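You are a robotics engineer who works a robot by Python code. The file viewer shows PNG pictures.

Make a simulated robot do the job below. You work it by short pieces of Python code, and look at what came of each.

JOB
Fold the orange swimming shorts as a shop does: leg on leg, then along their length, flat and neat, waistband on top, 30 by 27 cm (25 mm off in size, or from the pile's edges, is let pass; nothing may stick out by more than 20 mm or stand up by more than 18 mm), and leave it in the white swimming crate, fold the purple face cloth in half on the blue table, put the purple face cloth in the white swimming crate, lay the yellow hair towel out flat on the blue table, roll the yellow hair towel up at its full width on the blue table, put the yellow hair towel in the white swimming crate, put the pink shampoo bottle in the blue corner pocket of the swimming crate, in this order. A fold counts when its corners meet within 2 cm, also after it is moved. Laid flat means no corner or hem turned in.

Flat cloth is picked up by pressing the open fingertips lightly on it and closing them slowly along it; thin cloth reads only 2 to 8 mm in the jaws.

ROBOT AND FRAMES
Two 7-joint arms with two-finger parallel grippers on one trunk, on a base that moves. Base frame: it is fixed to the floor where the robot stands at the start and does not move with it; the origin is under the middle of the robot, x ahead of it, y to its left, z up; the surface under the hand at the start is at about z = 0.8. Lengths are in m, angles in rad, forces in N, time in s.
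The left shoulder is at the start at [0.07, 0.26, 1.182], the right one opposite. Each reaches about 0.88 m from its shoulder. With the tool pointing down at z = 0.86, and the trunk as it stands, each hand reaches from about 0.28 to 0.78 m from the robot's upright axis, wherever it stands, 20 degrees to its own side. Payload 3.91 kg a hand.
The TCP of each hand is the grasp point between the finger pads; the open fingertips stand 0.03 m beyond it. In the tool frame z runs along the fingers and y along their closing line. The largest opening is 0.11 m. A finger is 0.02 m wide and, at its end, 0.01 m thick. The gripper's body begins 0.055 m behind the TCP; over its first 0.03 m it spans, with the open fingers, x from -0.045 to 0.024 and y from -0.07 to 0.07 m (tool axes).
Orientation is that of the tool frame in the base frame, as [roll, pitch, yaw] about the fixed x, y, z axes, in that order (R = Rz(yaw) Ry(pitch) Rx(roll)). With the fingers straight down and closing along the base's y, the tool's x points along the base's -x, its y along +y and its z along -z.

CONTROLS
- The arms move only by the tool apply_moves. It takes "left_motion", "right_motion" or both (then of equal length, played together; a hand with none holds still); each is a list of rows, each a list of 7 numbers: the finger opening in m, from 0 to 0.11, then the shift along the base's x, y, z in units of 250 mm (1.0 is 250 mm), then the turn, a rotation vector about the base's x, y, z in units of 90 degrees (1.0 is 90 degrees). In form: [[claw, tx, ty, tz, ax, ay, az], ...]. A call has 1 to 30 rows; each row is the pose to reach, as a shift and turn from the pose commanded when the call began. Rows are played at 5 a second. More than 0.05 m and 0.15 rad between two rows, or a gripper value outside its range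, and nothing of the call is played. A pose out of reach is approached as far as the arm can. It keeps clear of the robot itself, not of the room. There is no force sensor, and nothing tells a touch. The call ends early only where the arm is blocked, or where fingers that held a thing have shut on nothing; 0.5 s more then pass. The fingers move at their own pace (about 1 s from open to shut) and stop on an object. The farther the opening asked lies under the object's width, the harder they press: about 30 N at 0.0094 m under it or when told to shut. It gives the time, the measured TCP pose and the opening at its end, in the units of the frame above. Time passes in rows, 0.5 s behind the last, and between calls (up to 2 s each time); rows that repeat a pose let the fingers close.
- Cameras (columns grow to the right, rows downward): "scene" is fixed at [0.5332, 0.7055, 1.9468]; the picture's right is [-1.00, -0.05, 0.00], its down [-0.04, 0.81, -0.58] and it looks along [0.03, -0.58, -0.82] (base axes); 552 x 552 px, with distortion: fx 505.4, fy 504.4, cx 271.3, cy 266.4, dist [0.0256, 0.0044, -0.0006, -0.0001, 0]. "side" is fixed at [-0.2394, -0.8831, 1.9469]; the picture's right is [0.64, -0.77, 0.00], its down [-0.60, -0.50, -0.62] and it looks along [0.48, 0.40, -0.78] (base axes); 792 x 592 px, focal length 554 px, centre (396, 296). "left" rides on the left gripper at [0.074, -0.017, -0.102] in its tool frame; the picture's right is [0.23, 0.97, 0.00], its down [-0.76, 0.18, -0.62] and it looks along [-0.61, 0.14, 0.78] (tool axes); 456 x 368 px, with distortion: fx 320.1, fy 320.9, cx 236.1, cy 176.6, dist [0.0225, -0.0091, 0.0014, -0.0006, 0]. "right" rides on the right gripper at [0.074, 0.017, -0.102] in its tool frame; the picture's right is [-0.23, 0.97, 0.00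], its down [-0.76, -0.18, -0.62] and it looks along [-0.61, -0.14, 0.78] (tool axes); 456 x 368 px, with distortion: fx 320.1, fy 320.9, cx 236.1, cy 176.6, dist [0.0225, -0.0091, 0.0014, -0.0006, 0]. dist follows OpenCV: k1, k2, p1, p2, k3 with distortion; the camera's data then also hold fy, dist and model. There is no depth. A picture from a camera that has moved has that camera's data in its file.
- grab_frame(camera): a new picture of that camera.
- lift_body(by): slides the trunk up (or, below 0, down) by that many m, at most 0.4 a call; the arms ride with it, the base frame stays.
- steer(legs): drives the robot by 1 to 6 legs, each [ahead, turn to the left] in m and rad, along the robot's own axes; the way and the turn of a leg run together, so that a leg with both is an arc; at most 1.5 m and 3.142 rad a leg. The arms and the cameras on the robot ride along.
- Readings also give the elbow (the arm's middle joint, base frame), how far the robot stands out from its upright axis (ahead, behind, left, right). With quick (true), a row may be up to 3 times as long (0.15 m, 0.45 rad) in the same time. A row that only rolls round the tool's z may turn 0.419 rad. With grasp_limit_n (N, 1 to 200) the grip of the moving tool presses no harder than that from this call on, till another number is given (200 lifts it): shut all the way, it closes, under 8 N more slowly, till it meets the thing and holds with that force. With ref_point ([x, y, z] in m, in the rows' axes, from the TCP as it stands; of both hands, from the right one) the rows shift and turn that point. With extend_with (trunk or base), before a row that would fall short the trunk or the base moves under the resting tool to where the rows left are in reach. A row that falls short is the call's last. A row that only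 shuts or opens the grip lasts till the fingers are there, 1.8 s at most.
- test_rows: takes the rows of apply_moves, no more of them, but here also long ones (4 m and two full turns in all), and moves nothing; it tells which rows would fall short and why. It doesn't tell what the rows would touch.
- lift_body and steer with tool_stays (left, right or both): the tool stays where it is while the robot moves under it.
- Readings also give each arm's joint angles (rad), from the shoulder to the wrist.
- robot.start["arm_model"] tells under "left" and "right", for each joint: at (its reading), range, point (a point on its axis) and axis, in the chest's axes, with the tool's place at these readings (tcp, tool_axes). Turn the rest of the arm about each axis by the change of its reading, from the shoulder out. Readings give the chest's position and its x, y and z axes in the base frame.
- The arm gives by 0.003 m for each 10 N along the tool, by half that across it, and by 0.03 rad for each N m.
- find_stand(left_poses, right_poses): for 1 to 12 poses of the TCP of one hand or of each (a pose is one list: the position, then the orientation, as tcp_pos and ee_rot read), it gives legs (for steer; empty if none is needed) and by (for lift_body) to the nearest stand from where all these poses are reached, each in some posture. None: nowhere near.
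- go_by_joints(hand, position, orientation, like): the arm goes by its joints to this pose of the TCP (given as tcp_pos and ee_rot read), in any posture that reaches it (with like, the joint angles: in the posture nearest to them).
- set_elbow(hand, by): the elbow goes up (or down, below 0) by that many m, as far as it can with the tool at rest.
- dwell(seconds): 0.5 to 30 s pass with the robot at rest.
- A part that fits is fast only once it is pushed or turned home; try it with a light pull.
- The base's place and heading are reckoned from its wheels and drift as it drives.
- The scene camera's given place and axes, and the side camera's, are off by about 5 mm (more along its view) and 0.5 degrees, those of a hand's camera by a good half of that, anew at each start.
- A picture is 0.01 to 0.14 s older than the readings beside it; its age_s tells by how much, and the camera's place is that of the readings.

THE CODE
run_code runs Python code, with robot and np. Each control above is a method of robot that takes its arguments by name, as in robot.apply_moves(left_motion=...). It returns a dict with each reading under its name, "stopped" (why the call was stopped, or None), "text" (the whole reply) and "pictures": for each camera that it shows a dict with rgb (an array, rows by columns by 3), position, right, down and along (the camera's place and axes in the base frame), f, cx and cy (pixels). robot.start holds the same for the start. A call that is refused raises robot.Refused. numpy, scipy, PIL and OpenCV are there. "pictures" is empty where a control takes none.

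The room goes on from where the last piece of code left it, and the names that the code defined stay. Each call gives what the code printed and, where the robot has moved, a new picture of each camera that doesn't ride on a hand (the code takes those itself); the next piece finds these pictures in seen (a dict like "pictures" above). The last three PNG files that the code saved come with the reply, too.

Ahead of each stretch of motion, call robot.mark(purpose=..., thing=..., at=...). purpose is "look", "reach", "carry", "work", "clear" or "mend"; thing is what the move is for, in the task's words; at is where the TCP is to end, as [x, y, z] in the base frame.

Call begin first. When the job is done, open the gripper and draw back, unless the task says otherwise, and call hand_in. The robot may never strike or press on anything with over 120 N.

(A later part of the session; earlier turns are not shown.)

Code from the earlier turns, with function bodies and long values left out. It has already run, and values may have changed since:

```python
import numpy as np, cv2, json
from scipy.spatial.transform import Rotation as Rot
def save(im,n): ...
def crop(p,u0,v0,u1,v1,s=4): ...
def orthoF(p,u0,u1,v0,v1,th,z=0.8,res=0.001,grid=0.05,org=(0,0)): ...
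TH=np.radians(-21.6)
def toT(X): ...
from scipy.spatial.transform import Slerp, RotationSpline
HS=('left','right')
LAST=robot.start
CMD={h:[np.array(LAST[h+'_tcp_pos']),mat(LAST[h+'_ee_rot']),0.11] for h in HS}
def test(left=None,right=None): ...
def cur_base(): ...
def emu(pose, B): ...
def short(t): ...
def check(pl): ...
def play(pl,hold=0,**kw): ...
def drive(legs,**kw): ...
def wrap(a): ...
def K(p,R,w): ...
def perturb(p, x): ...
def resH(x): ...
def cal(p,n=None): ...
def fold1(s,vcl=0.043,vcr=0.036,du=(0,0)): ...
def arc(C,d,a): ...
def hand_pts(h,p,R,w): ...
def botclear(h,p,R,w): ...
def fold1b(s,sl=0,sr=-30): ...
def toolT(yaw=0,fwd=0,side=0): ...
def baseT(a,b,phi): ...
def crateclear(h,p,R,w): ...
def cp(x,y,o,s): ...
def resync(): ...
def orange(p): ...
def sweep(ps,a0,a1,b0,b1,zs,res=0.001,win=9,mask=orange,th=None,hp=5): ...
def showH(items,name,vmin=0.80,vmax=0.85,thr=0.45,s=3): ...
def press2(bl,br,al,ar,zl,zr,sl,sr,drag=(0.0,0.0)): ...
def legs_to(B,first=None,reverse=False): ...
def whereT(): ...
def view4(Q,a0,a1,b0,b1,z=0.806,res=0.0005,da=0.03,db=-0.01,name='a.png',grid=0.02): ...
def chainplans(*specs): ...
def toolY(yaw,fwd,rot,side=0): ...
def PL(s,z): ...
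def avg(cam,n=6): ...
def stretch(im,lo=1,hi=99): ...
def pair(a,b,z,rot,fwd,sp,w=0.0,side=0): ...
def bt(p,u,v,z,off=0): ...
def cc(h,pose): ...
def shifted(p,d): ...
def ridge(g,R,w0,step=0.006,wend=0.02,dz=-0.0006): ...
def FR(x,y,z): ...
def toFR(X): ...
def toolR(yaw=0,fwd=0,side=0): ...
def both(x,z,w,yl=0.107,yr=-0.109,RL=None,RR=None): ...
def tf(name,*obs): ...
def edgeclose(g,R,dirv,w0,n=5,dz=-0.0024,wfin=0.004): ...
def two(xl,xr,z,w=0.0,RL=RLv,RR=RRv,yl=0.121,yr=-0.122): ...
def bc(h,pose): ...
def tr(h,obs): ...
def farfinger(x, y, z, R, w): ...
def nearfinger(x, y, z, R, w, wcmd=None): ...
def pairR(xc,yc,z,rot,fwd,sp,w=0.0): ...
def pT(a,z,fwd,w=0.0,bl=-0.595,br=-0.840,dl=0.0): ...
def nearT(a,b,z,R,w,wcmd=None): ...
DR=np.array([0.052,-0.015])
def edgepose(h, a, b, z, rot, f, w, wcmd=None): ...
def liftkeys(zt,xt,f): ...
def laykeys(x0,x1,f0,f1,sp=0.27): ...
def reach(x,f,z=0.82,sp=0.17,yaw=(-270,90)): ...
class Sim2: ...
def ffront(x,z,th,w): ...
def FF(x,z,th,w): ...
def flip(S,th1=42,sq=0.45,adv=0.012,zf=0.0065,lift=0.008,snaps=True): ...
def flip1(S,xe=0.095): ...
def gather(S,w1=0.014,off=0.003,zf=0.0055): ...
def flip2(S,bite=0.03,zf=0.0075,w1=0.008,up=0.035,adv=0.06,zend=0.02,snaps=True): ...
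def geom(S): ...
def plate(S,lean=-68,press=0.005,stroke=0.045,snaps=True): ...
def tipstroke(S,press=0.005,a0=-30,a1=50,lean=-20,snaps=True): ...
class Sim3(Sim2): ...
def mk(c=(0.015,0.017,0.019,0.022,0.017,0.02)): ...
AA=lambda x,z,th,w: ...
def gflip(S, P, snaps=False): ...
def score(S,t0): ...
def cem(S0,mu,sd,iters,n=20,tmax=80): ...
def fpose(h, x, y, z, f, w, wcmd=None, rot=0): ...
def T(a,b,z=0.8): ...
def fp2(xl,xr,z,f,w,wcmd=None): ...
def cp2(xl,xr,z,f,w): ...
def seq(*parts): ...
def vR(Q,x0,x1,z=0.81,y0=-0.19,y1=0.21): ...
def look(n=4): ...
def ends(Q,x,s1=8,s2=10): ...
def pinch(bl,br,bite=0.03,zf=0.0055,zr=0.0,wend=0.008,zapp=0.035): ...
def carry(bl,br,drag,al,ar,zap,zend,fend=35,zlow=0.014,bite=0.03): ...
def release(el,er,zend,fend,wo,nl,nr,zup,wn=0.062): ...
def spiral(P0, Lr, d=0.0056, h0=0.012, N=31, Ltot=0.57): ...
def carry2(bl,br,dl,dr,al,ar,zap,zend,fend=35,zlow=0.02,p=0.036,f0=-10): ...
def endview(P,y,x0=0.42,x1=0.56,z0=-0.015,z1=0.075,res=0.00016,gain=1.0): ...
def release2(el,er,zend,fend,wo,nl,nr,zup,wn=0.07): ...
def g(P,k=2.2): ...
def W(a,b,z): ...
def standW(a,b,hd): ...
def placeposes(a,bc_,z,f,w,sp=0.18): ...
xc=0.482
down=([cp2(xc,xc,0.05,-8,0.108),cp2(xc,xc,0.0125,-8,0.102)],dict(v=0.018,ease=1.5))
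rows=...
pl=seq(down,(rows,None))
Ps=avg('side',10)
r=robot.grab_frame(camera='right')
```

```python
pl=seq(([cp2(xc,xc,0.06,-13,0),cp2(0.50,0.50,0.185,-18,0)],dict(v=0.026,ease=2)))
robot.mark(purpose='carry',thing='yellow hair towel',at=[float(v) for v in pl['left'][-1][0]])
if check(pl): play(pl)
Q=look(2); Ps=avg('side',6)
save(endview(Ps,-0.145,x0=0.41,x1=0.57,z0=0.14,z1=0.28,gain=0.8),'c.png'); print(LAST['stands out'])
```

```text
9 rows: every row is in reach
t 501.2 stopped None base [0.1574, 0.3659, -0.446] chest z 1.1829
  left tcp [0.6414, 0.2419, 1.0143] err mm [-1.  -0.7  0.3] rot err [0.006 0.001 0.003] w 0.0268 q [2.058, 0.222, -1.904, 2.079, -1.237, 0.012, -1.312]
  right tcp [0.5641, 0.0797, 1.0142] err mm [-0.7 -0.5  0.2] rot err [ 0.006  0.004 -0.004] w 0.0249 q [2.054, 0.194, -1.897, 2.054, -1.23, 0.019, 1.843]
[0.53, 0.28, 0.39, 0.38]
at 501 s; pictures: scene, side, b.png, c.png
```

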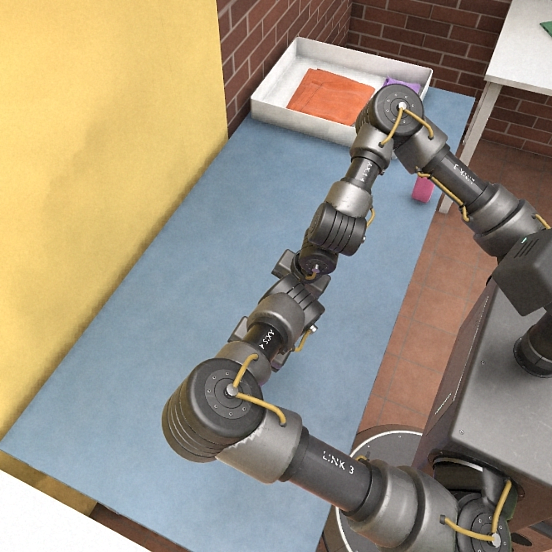

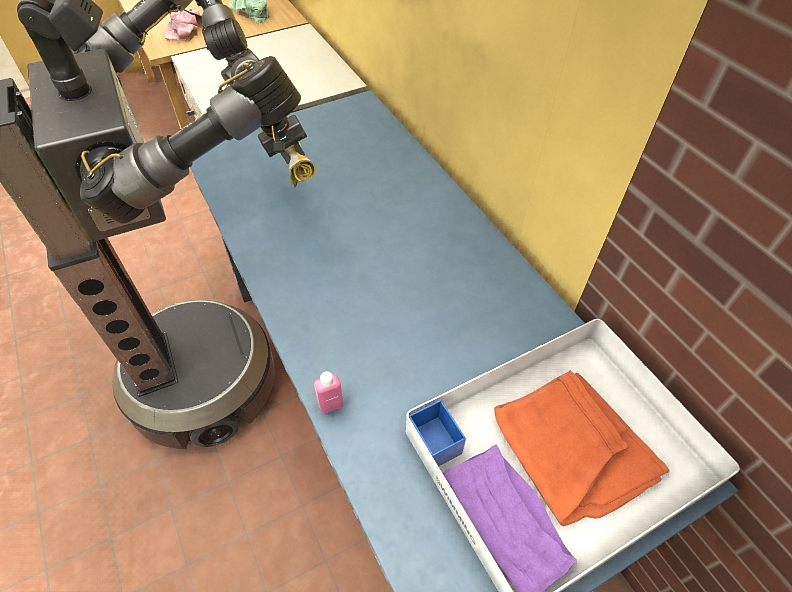

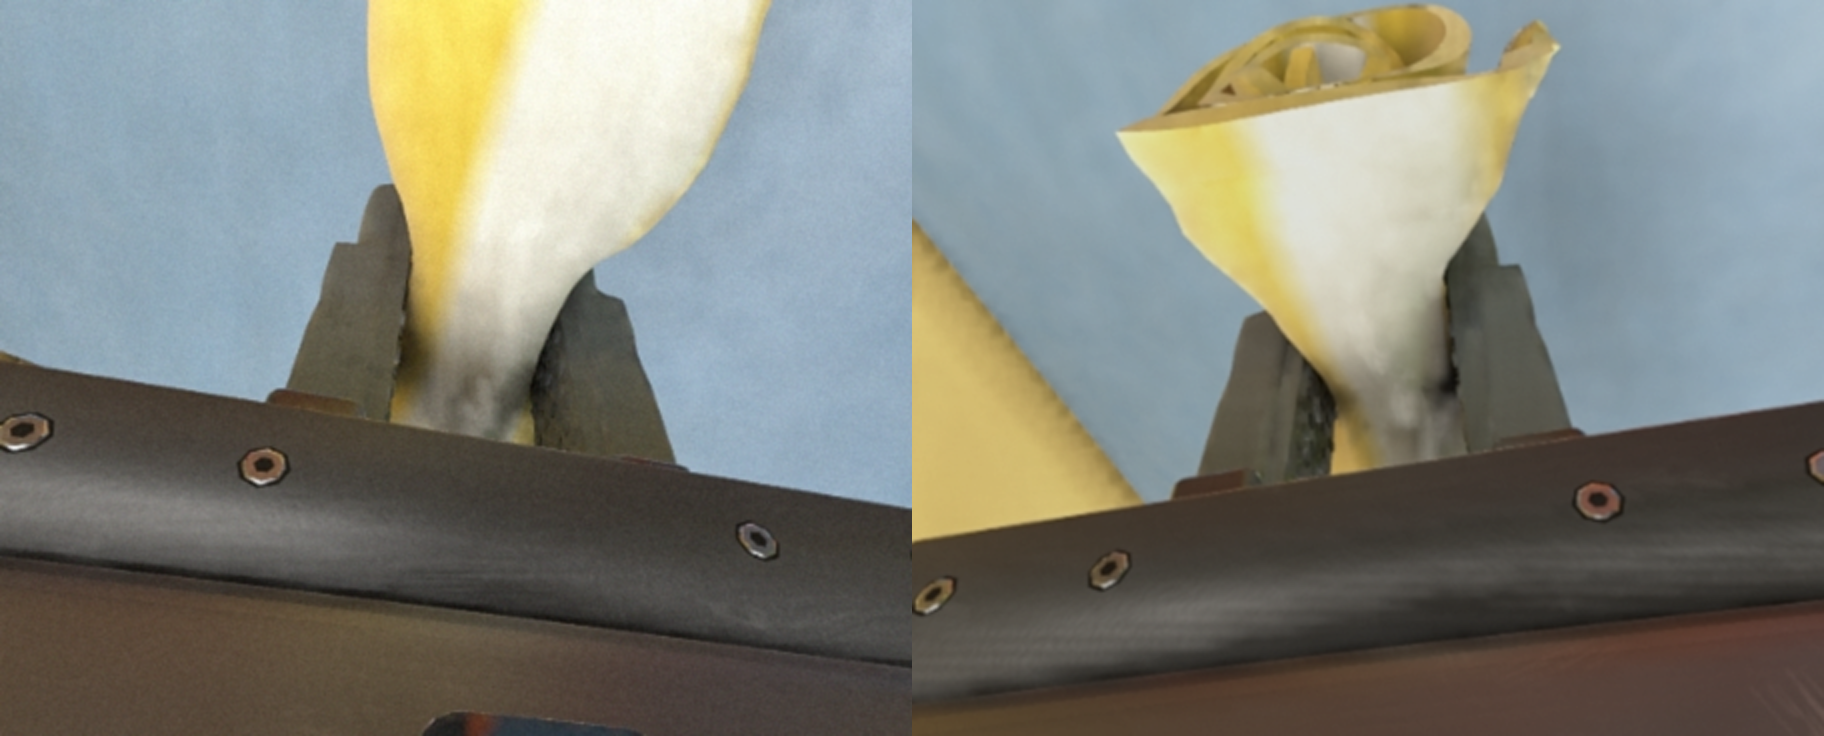

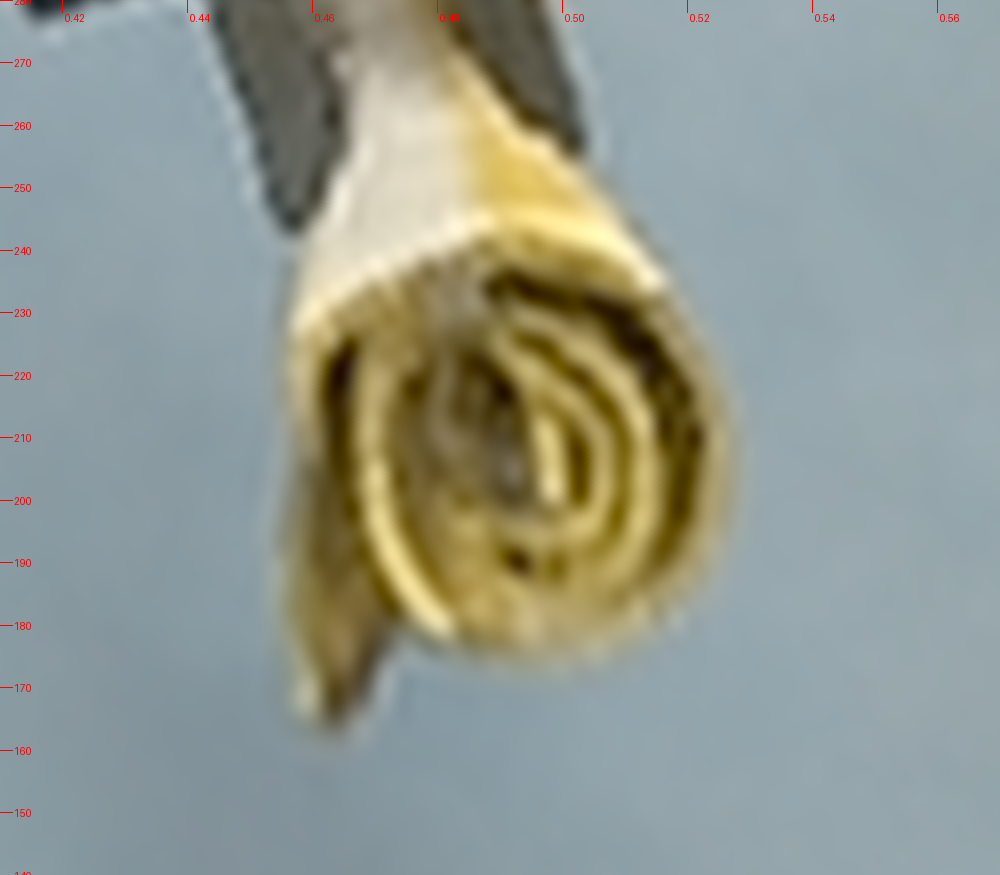

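```python
from scipy.optimize import least_squares
C=cur_base(); B=standW(0.12,-0.487,-10)
def mk_legs(p): t1,L=p; t2=wrap(B[2]-C[2]-t1); return [[0.06*abs(t1),t1],[L,0],[0.11*abs(t2),t2]]
def endof(legs):
    c=C
    for l in legs: c=arc(c,*l)
    return np.array(c)
s=least_squares(lambda p:endof(mk_legs(p))[:2]-np.array(B[:2]),[-1.48,0.75]); legs=mk_legs(s.x); print(np.round(legs,3))
c=C
for l in legs:
    c=arc(c,*l); print(np.round(toT([c[0],c[1],0])[:2]-DR,3),round(np.degrees(wrap(c[2]-TH)),1))
robot.mark(purpose='carry',thing='yellow hair towel',at=[float(v) for v in W(0.857,-0.555,0.85)])
r=drive(legs); whereT()
Q=look(3)
```

```text
[[ 0.089 -1.483]
 [ 0.735  0.   ]
 [ 0.152  1.378]]
[0.016 0.354] -88.9
[ 0.029 -0.381] -88.9
[ 0.12  -0.487] -10.0

t 512.5 stopped None base [0.0067, -0.545, -0.532] chest z 1.1829
  left tcp [0.4749, -0.708, 1.0144] err mm [0. 0. 0.] rot err [0. 0. 0.] w 0.0253 q [2.056, 0.225, -1.901, 2.084, -1.237, 0.005, -1.312]
  right tcp [0.3847, -0.864, 1.0142] err mm [0. 0. 0.] rot err [0. 0. 0.] w 0.0236 q [2.053, 0.197, -1.895, 2.061, -1.232, 0.012, 1.841]
base in table frame [ 0.207 -0.504] -8.9
at 513 s; pictures: scene, side, b.png
```

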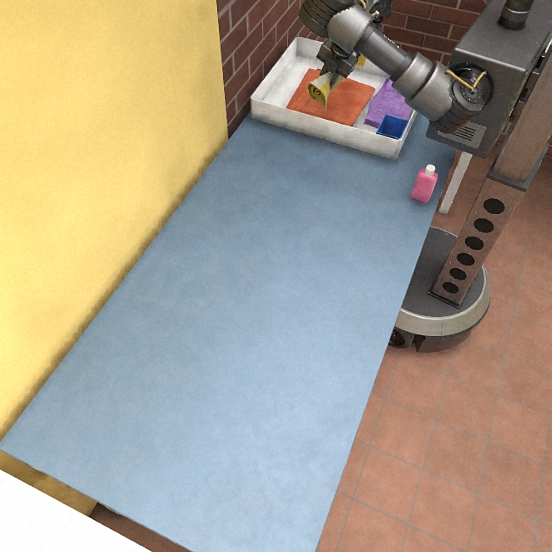

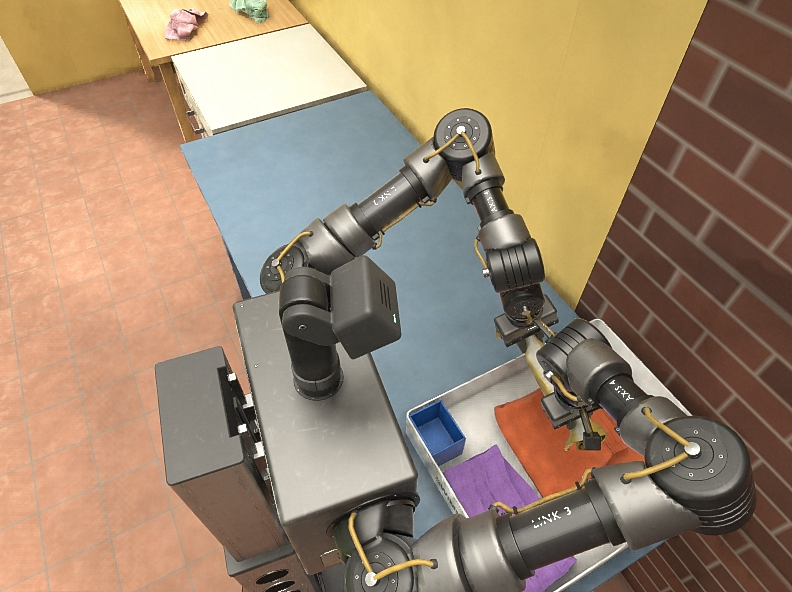

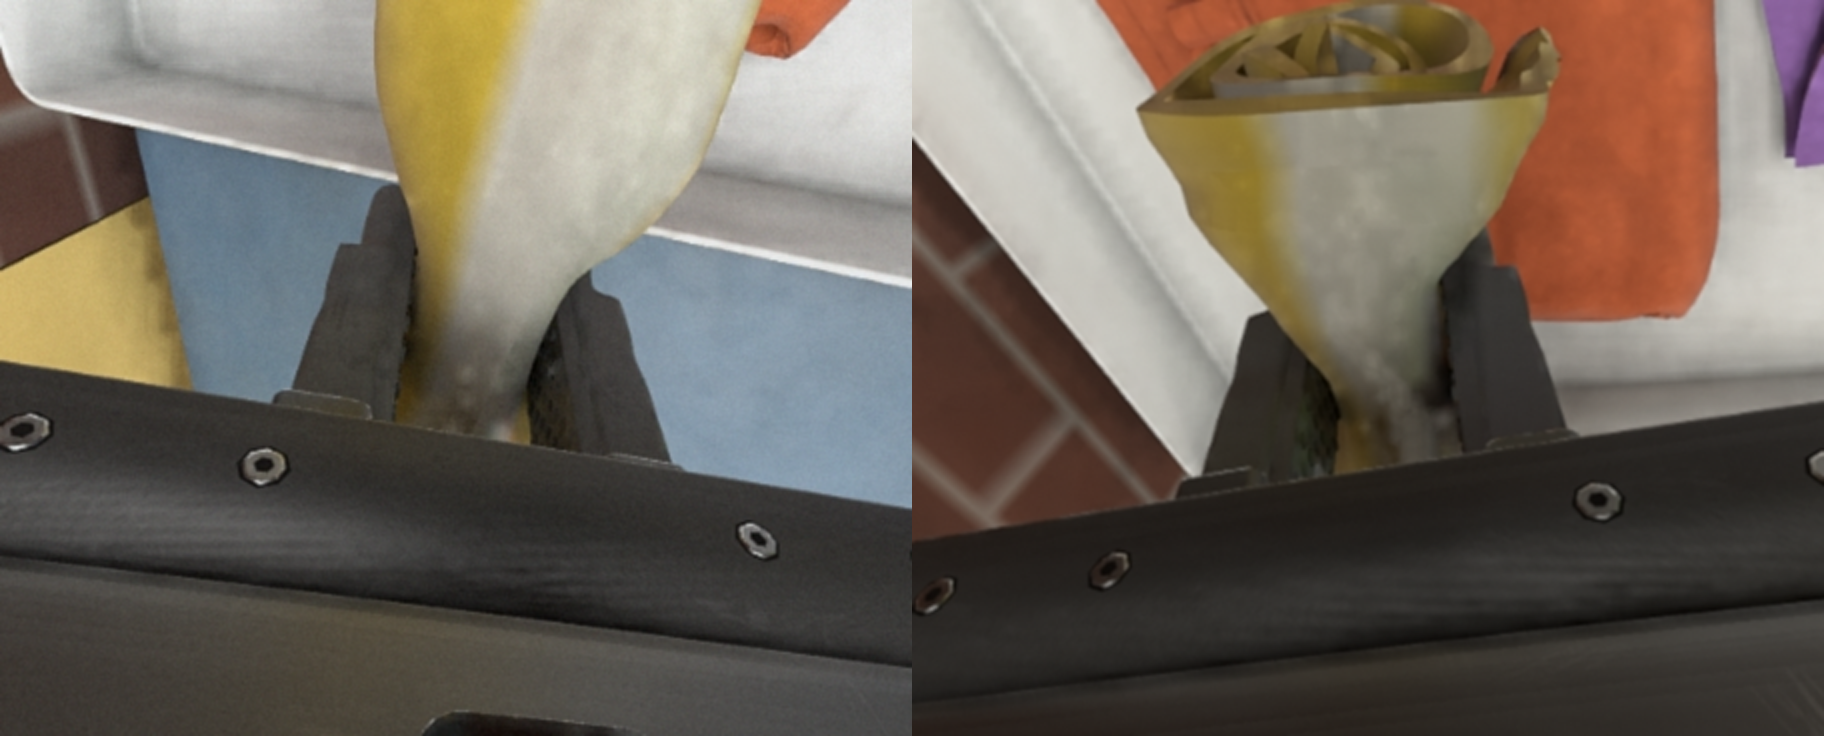

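```python
a=orthoF(cal(Q['left']),0.56,1.04,-0.86,-0.36,TH,0.877,0.0006,0.02); b=orthoF(cal(Q['right']),0.56,1.04,-0.86,-0.36,TH,0.877,0.0006,0.02)
save(np.hstack([a,b]),'a.png')
a=orthoF(cal(Q['left']),0.56,1.04,-0.86,-0.36,TH,0.811,0.0006,0.02); b=orthoF(cal(Q['right']),0.56,1.04,-0.86,-0.36,TH,0.811,0.0006,0.02)
save(np.hstack([a,b]),'c.png')
```

```text
at 513 s; pictures: a.png, c.png
```

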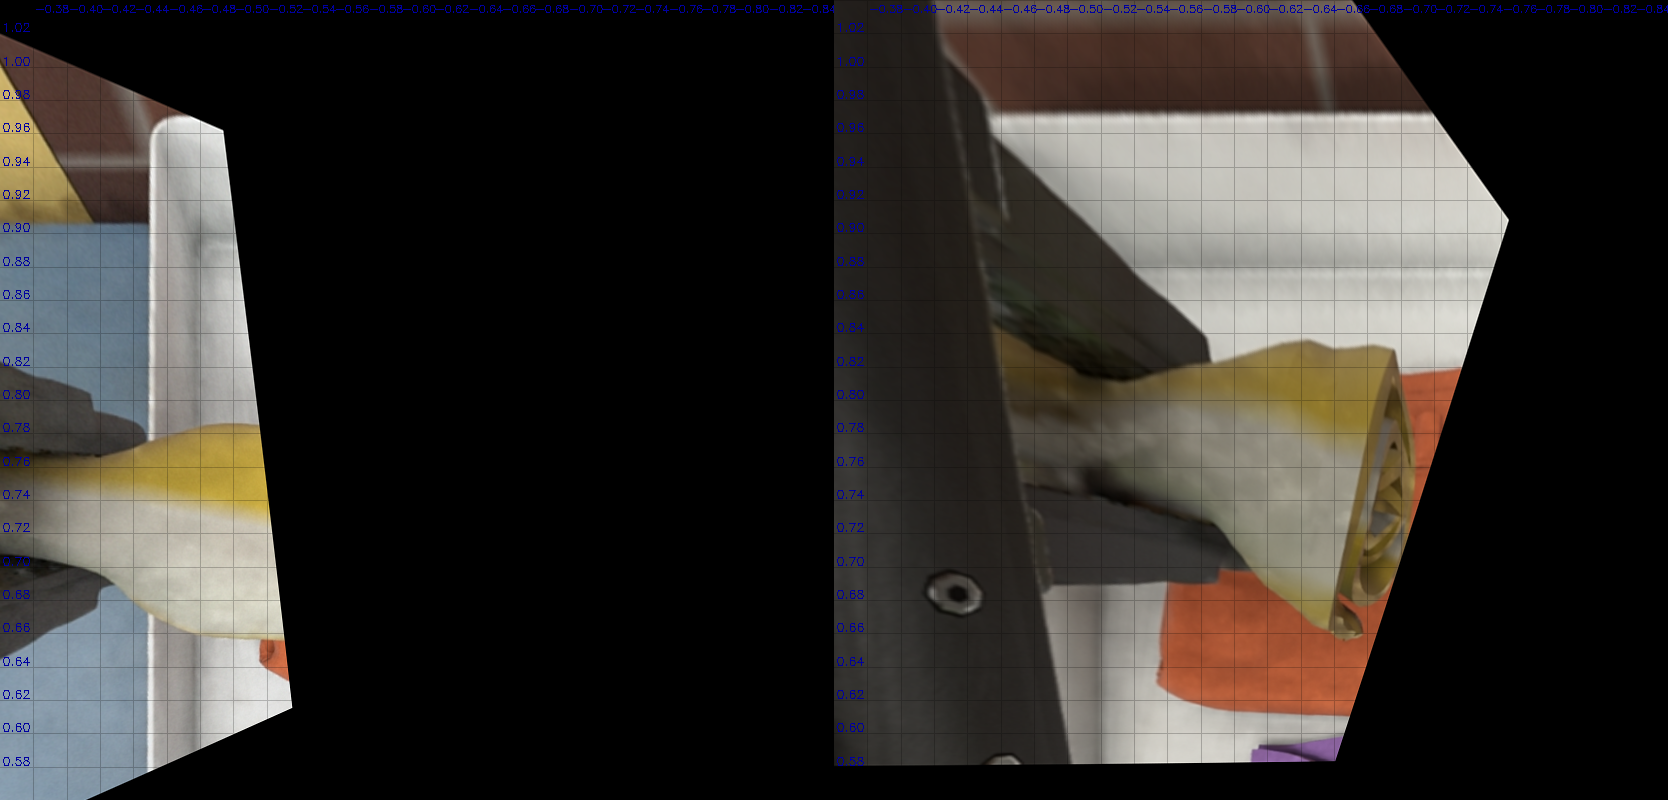

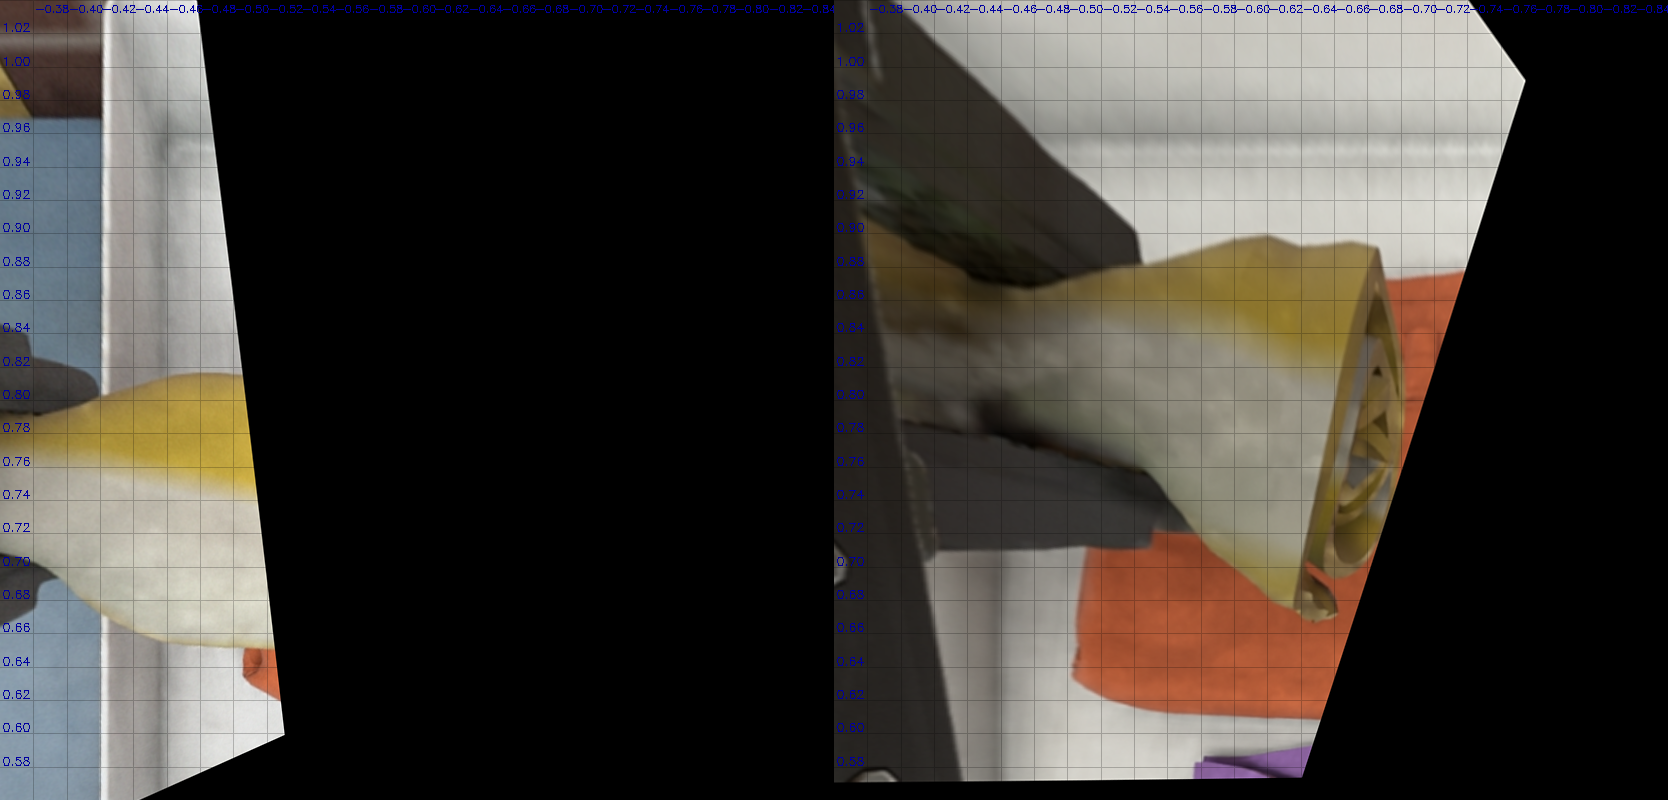

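```python
DR[:]=(0.063,-0.002)
def PP(a,z,f,w,bc_=-0.650,sp=0.18): return K(T(a,bc_+sp/2,z),toolT(-270,f),w),K(T(a,bc_-sp/2,z),toolT(90,f),w)
mid=tuple((0.5*(CMD[h][0]+p[0])+[0,0,0.022],Slerp([0,1],Rot.from_matrix([CMD[h][1],p[1]]))(0.55).as_matrix(),0) for h,p in zip(HS,PP(0.924,0.915,-20,0)))
pl=seq(([mid,PP(0.922,0.912,-20,0),PP(0.929,0.852,-20,0)],dict(v=0.028,ease=2)))
print([ (cc('left',(l[0],l[1],0.025)),cc('right',(r_[0],r_[1],0.025))) for l,r_ in zip(pl['left'],pl['right'])])
print('wall',max(toT(hand_pts(h,p[0],p[1],0.025))[:,0].max() for h in HS for p in pl[h])-DR[0])
robot.mark(purpose='carry',thing='yellow hair towel',at=[float(v) for v in PP(0.915,0.82,-20,0)[0][0]])
pl2=seq(([mid,PP(0.922,0.912,-20,0),PP(0.929,0.852,-20,0),PP(0.929,0.835,-20,0),PP(0.915,0.8205,-20,0)],dict(v=0.028,ease=2)))
if check(pl2) and check(pl): play(pl)
Q=look(3)
a=orthoF(cal(Q['left']),0.80,1.02,-0.86,-0.42,TH,0.877,0.0005,0.02); b=orthoF(cal(Q['right']),0.80,1.02,-0.86,-0.42,TH,0.877,0.0005,0.02)
save(np.hstack([a,b]),'a.png')
save(np.hstack([crop(Q['scene'],235,10,375,140,6),crop(Q['side'],570,310,760,520,4)[:780]]),'c.png')
```

```text
[(0.102, 0.192), (0.102, 0.202), (0.102, 0.202), (0.102, 0.193), (0.101, 0.183), (0.101, 0.16), (0.101, 0.136), (0.1, 0.113), (0.088, 0.09), (0.066, 0.066), (0.04, 0.04), (0.015, 0.015), (0.011, 0.011), (0.011, 0.011)]
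wall 0.9027067712723318
16 rows: every row is in reach
14 rows: every row is in reach
t 516.0 stopped None base [0.0066, -0.545, -0.532] chest z 1.1842
  left tcp [0.6481, -0.8584, 0.8799] err mm [ 0.   0.5 -0.3] rot err [-0.002  0.001 -0.003] w 0.0253 q [1.655, -0.159, -2.211, 0.785, -0.998, 0.183, -1.915]
  right tcp [0.5825, -1.0258, 0.8801] err mm [ 0.7  0.4 -0.1] rot err [ 0.004  0.004 -0.   ] w 0.0234 q [1.649, 0.028, -2.176, 0.82, -0.894, 0.222, 0.806]
at 516 s; pictures: scene, side, b.png, a.png, c.png
```

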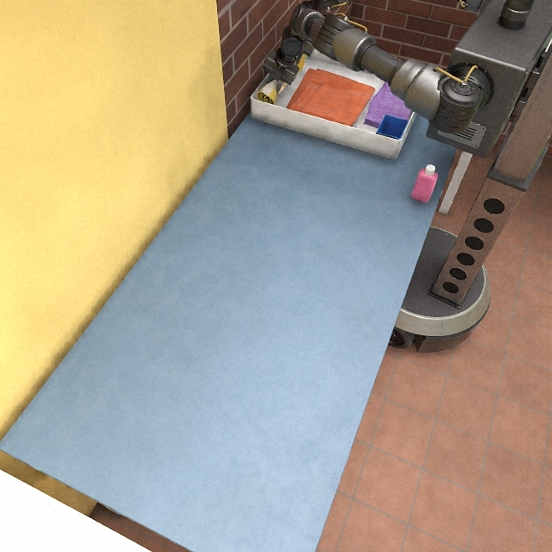

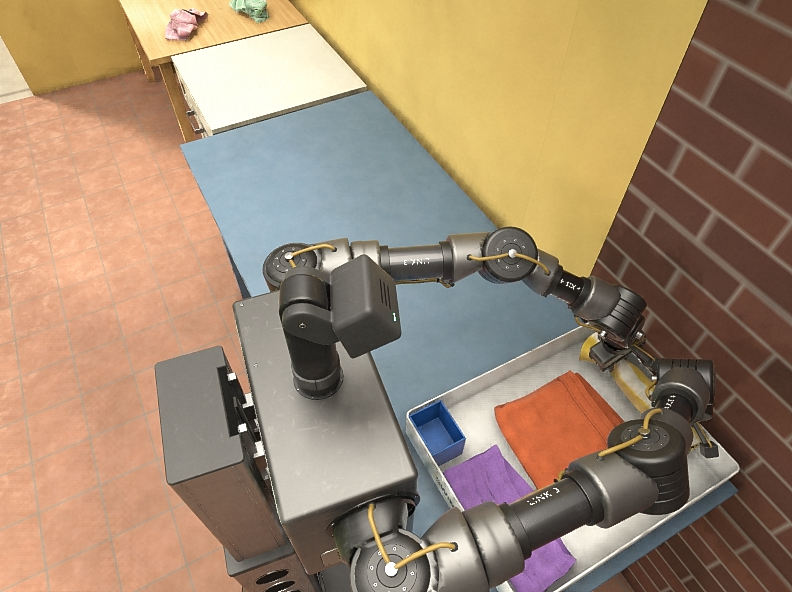

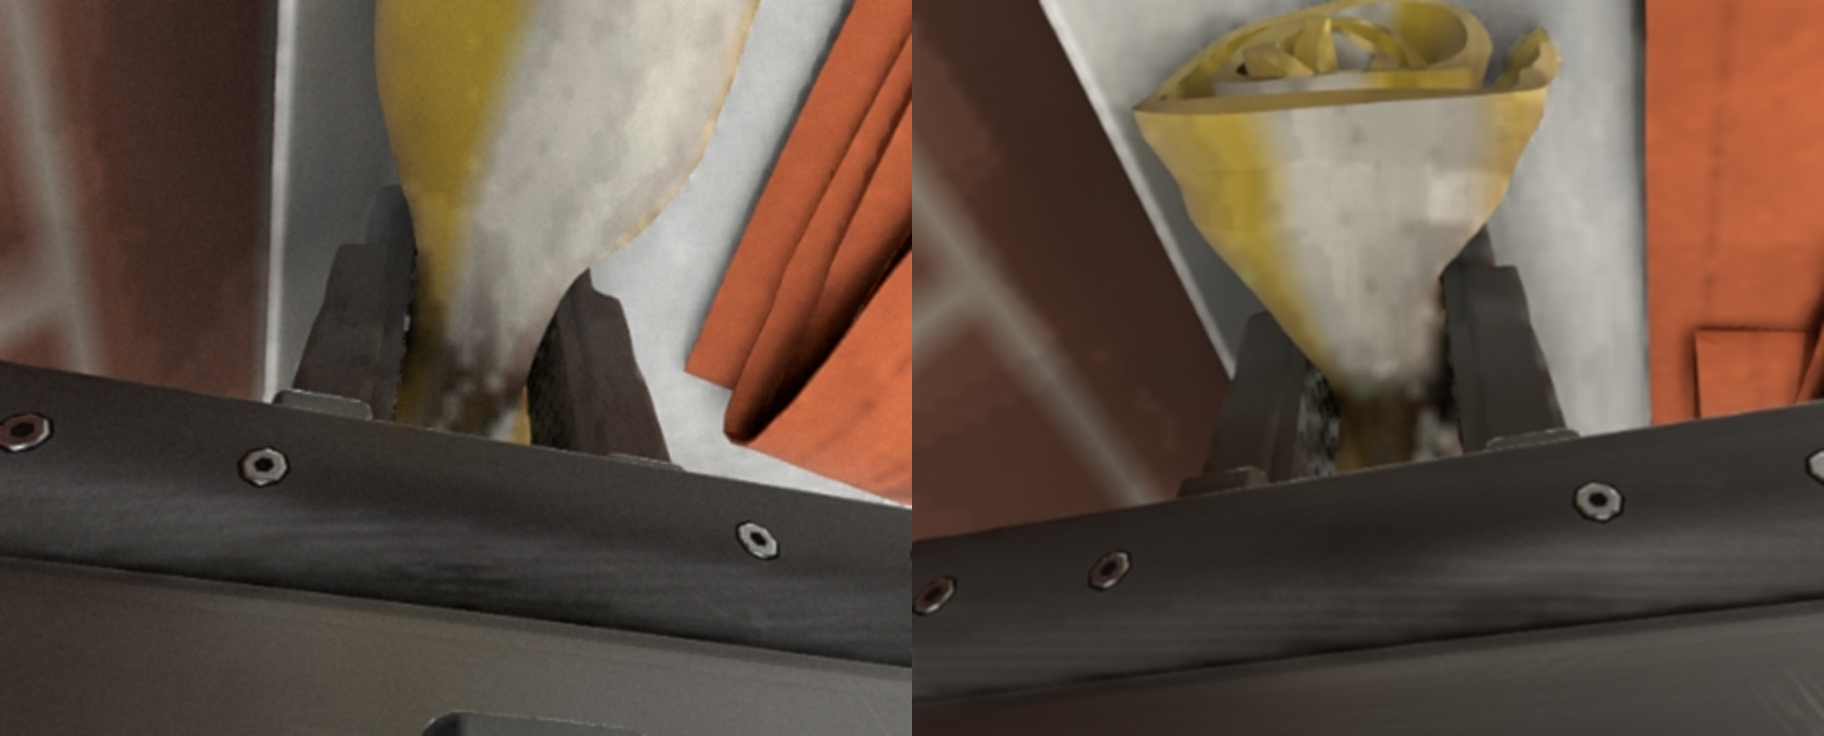

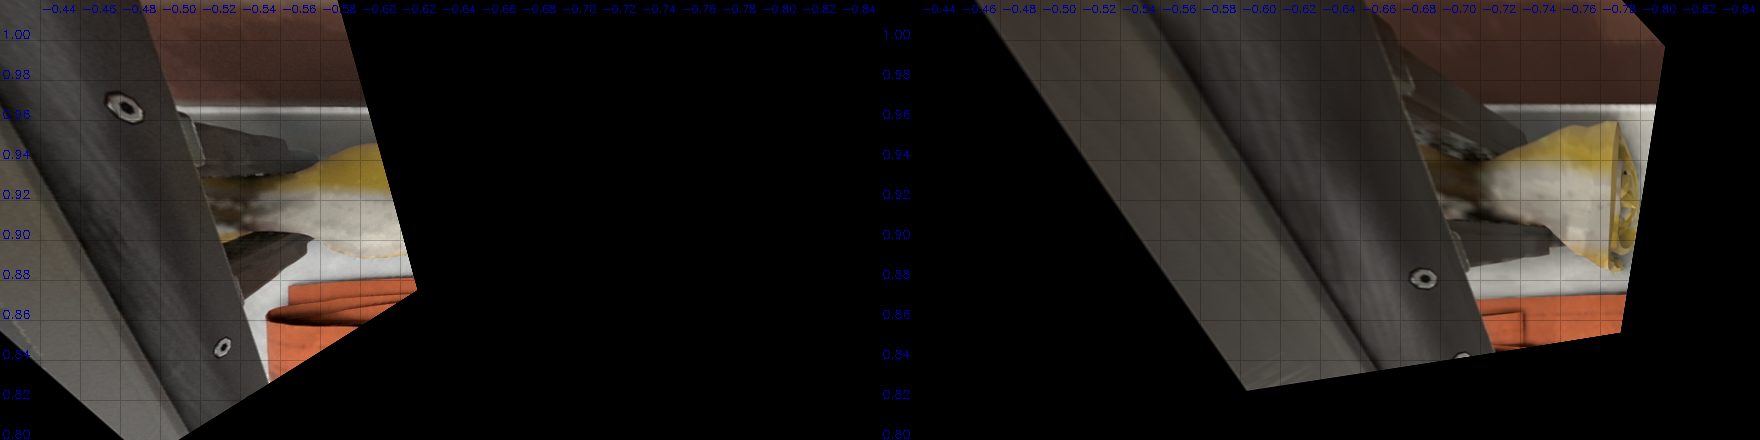

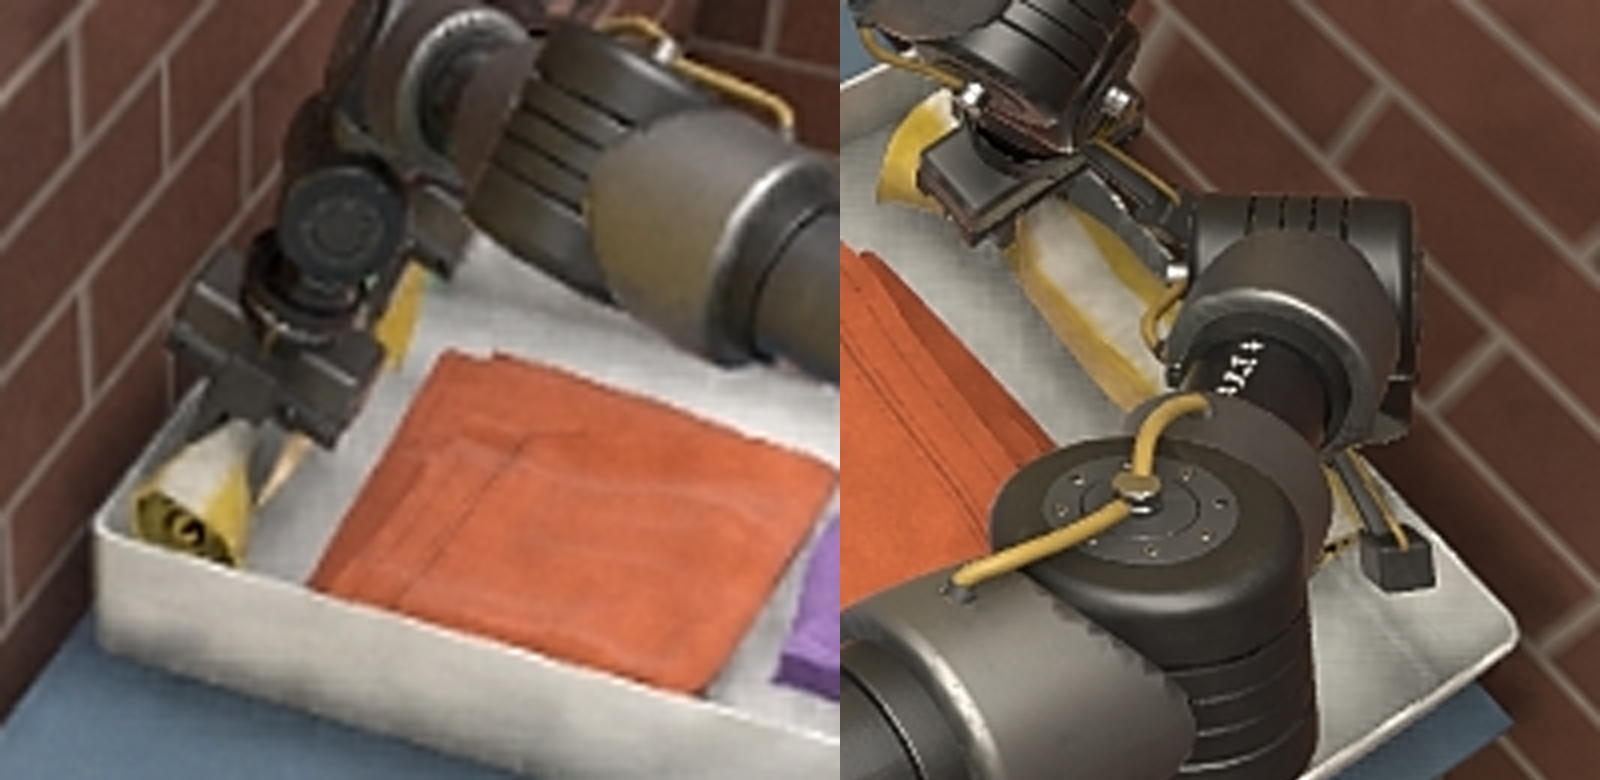

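```python
pl=seq(([PP(0.928,0.835,-20,0),PP(0.914,0.8205,-19,0)],dict(v=0.012,ease=1.5)))
if check(pl): play(pl)
Q=look(3)
save(np.hstack([crop(Q['scene'],235,10,375,140,6),crop(Q['side'],570,310,760,520,4)[:780]]),'c.png')
```

```text
5 rows: every row is in reach
t 517.7 stopped None base [0.0067, -0.545, -0.53] chest z 1.1842
  left tcp [0.6351, -0.8531, 0.8505] err mm [0.5 0.4 1.6] rot err [ 0.    -0.005 -0.003] w 0.0255 q [1.614, -0.148, -2.208, 0.831, -0.979, 0.133, -1.887]
  right tcp [0.5685, -1.02, 0.85] err mm [0.2 0.9 1.1] rot err [-0.002 -0.005  0.005] w 0.0236 q [1.609, 0.061, -2.161, 0.894, -0.871, 0.145, 0.822]
at 518 s; pictures: scene, side, b.png, c.png
```

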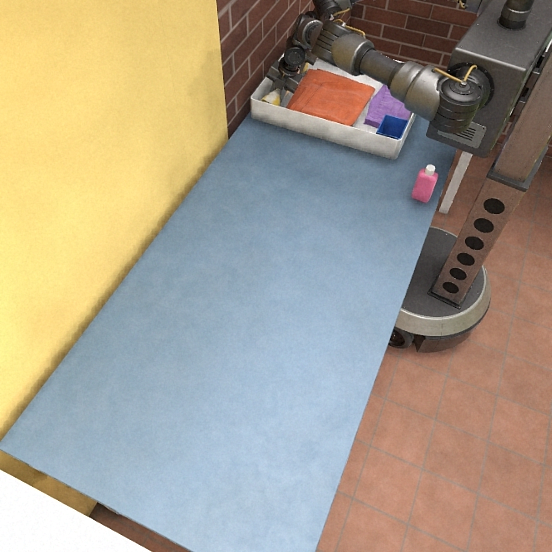

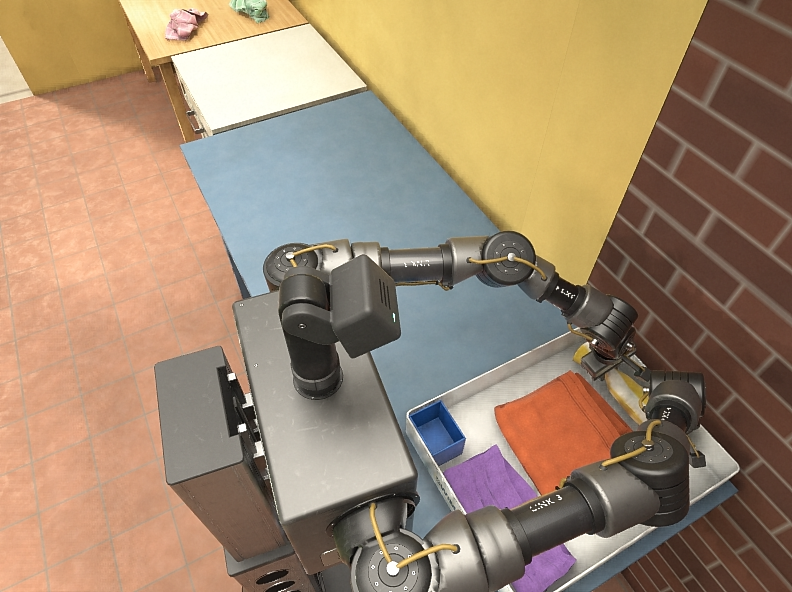

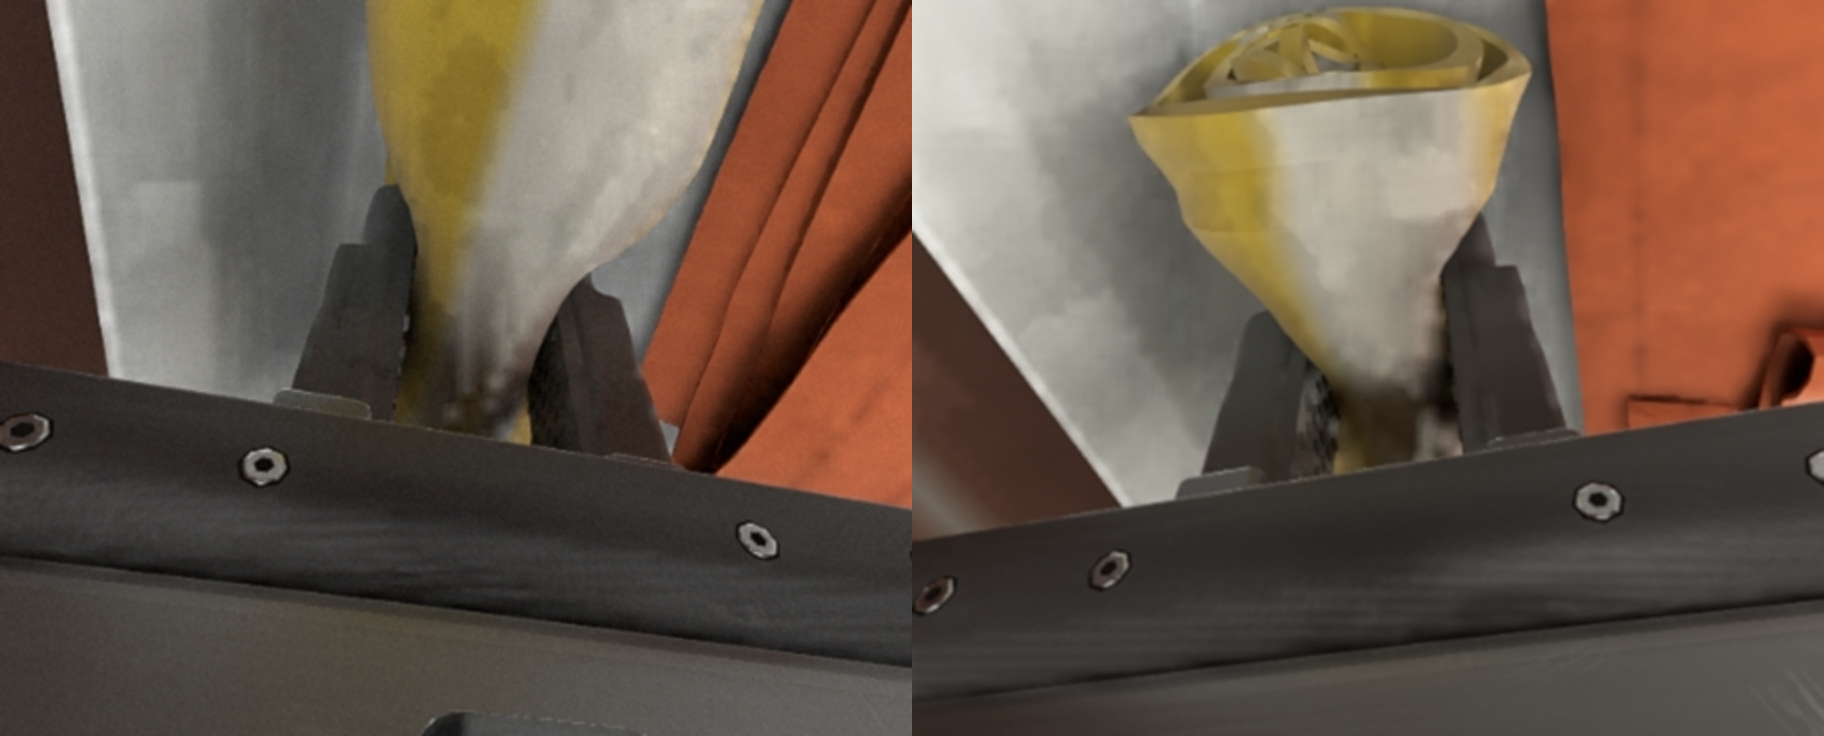

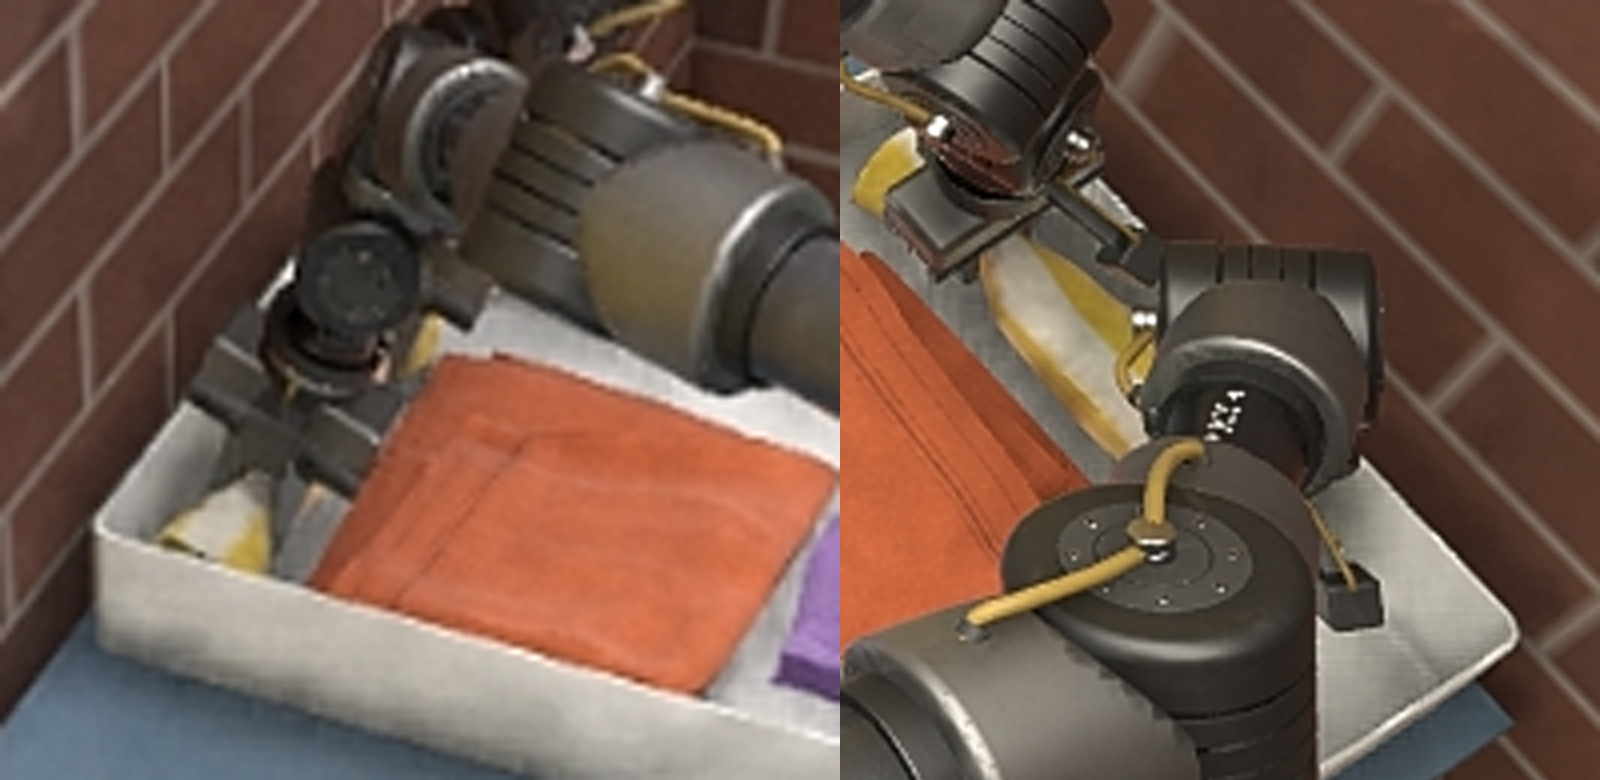

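```python
rows=[PP(a,z,-19,w) for a,z,w in [(0.9135,0.822,0.036),(0.913,0.825,0.047),(0.912,0.830,0.058),(0.911,0.837,0.068),(0.910,0.846,0.074),(0.909,0.859,0.077),(0.906,0.876,0.084),(0.900,0.896,0.088),(0.892,0.914,0.088),(0.886,0.924,0.088)]]
pl=seq((rows,None))
print([(cc('left',l),cc('right',r_)) for l,r_ in rows]); print('wall',max(toT(hand_pts(h,*p))[:,0].max() for h in HS for p in pl[h])-DR[0])
robot.mark(purpose='clear',thing='yellow hair towel',at=[float(v) for v in pl['left'][-1][0]])
if check(pl): play(pl,grasp_limit_n=200)
Q=look(3)
save(np.hstack([crop(Q['scene'],235,10,375,140,6),crop(Q['side'],570,310,760,520,4)[:780]]),'c.png')
```

```text
[(0.021, 0.021), (0.016, 0.016), (0.012, 0.012), (0.008, 0.008), (0.007, 0.007), (0.006, 0.006), (0.016, 0.016), (0.037, 0.037), (0.057, 0.057), (0.068, 0.068)]
wall 0.8921669659311646
10 rows: every row is in reach
t 520.2 stopped None base [0.0067, -0.545, -0.53] chest z 1.1841
  left tcp [0.6087, -0.8426, 0.9528] err mm [0.1 0.6 0.4] rot err [-0.002  0.001 -0.   ] w 0.0879 q [1.824, -0.065, -2.08, 1.114, -1.126, 0.133, -1.773]
  right tcp [0.5422, -1.0102, 0.9524] err mm [-0.1  0.4  0. ] rot err [-0.003  0.003  0.002] w 0.0877 q [1.805, 0.169, -2.046, 1.173, -1.042, 0.12, 0.911]
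at 520 s; pictures: scene, side, b.png, c.png
```

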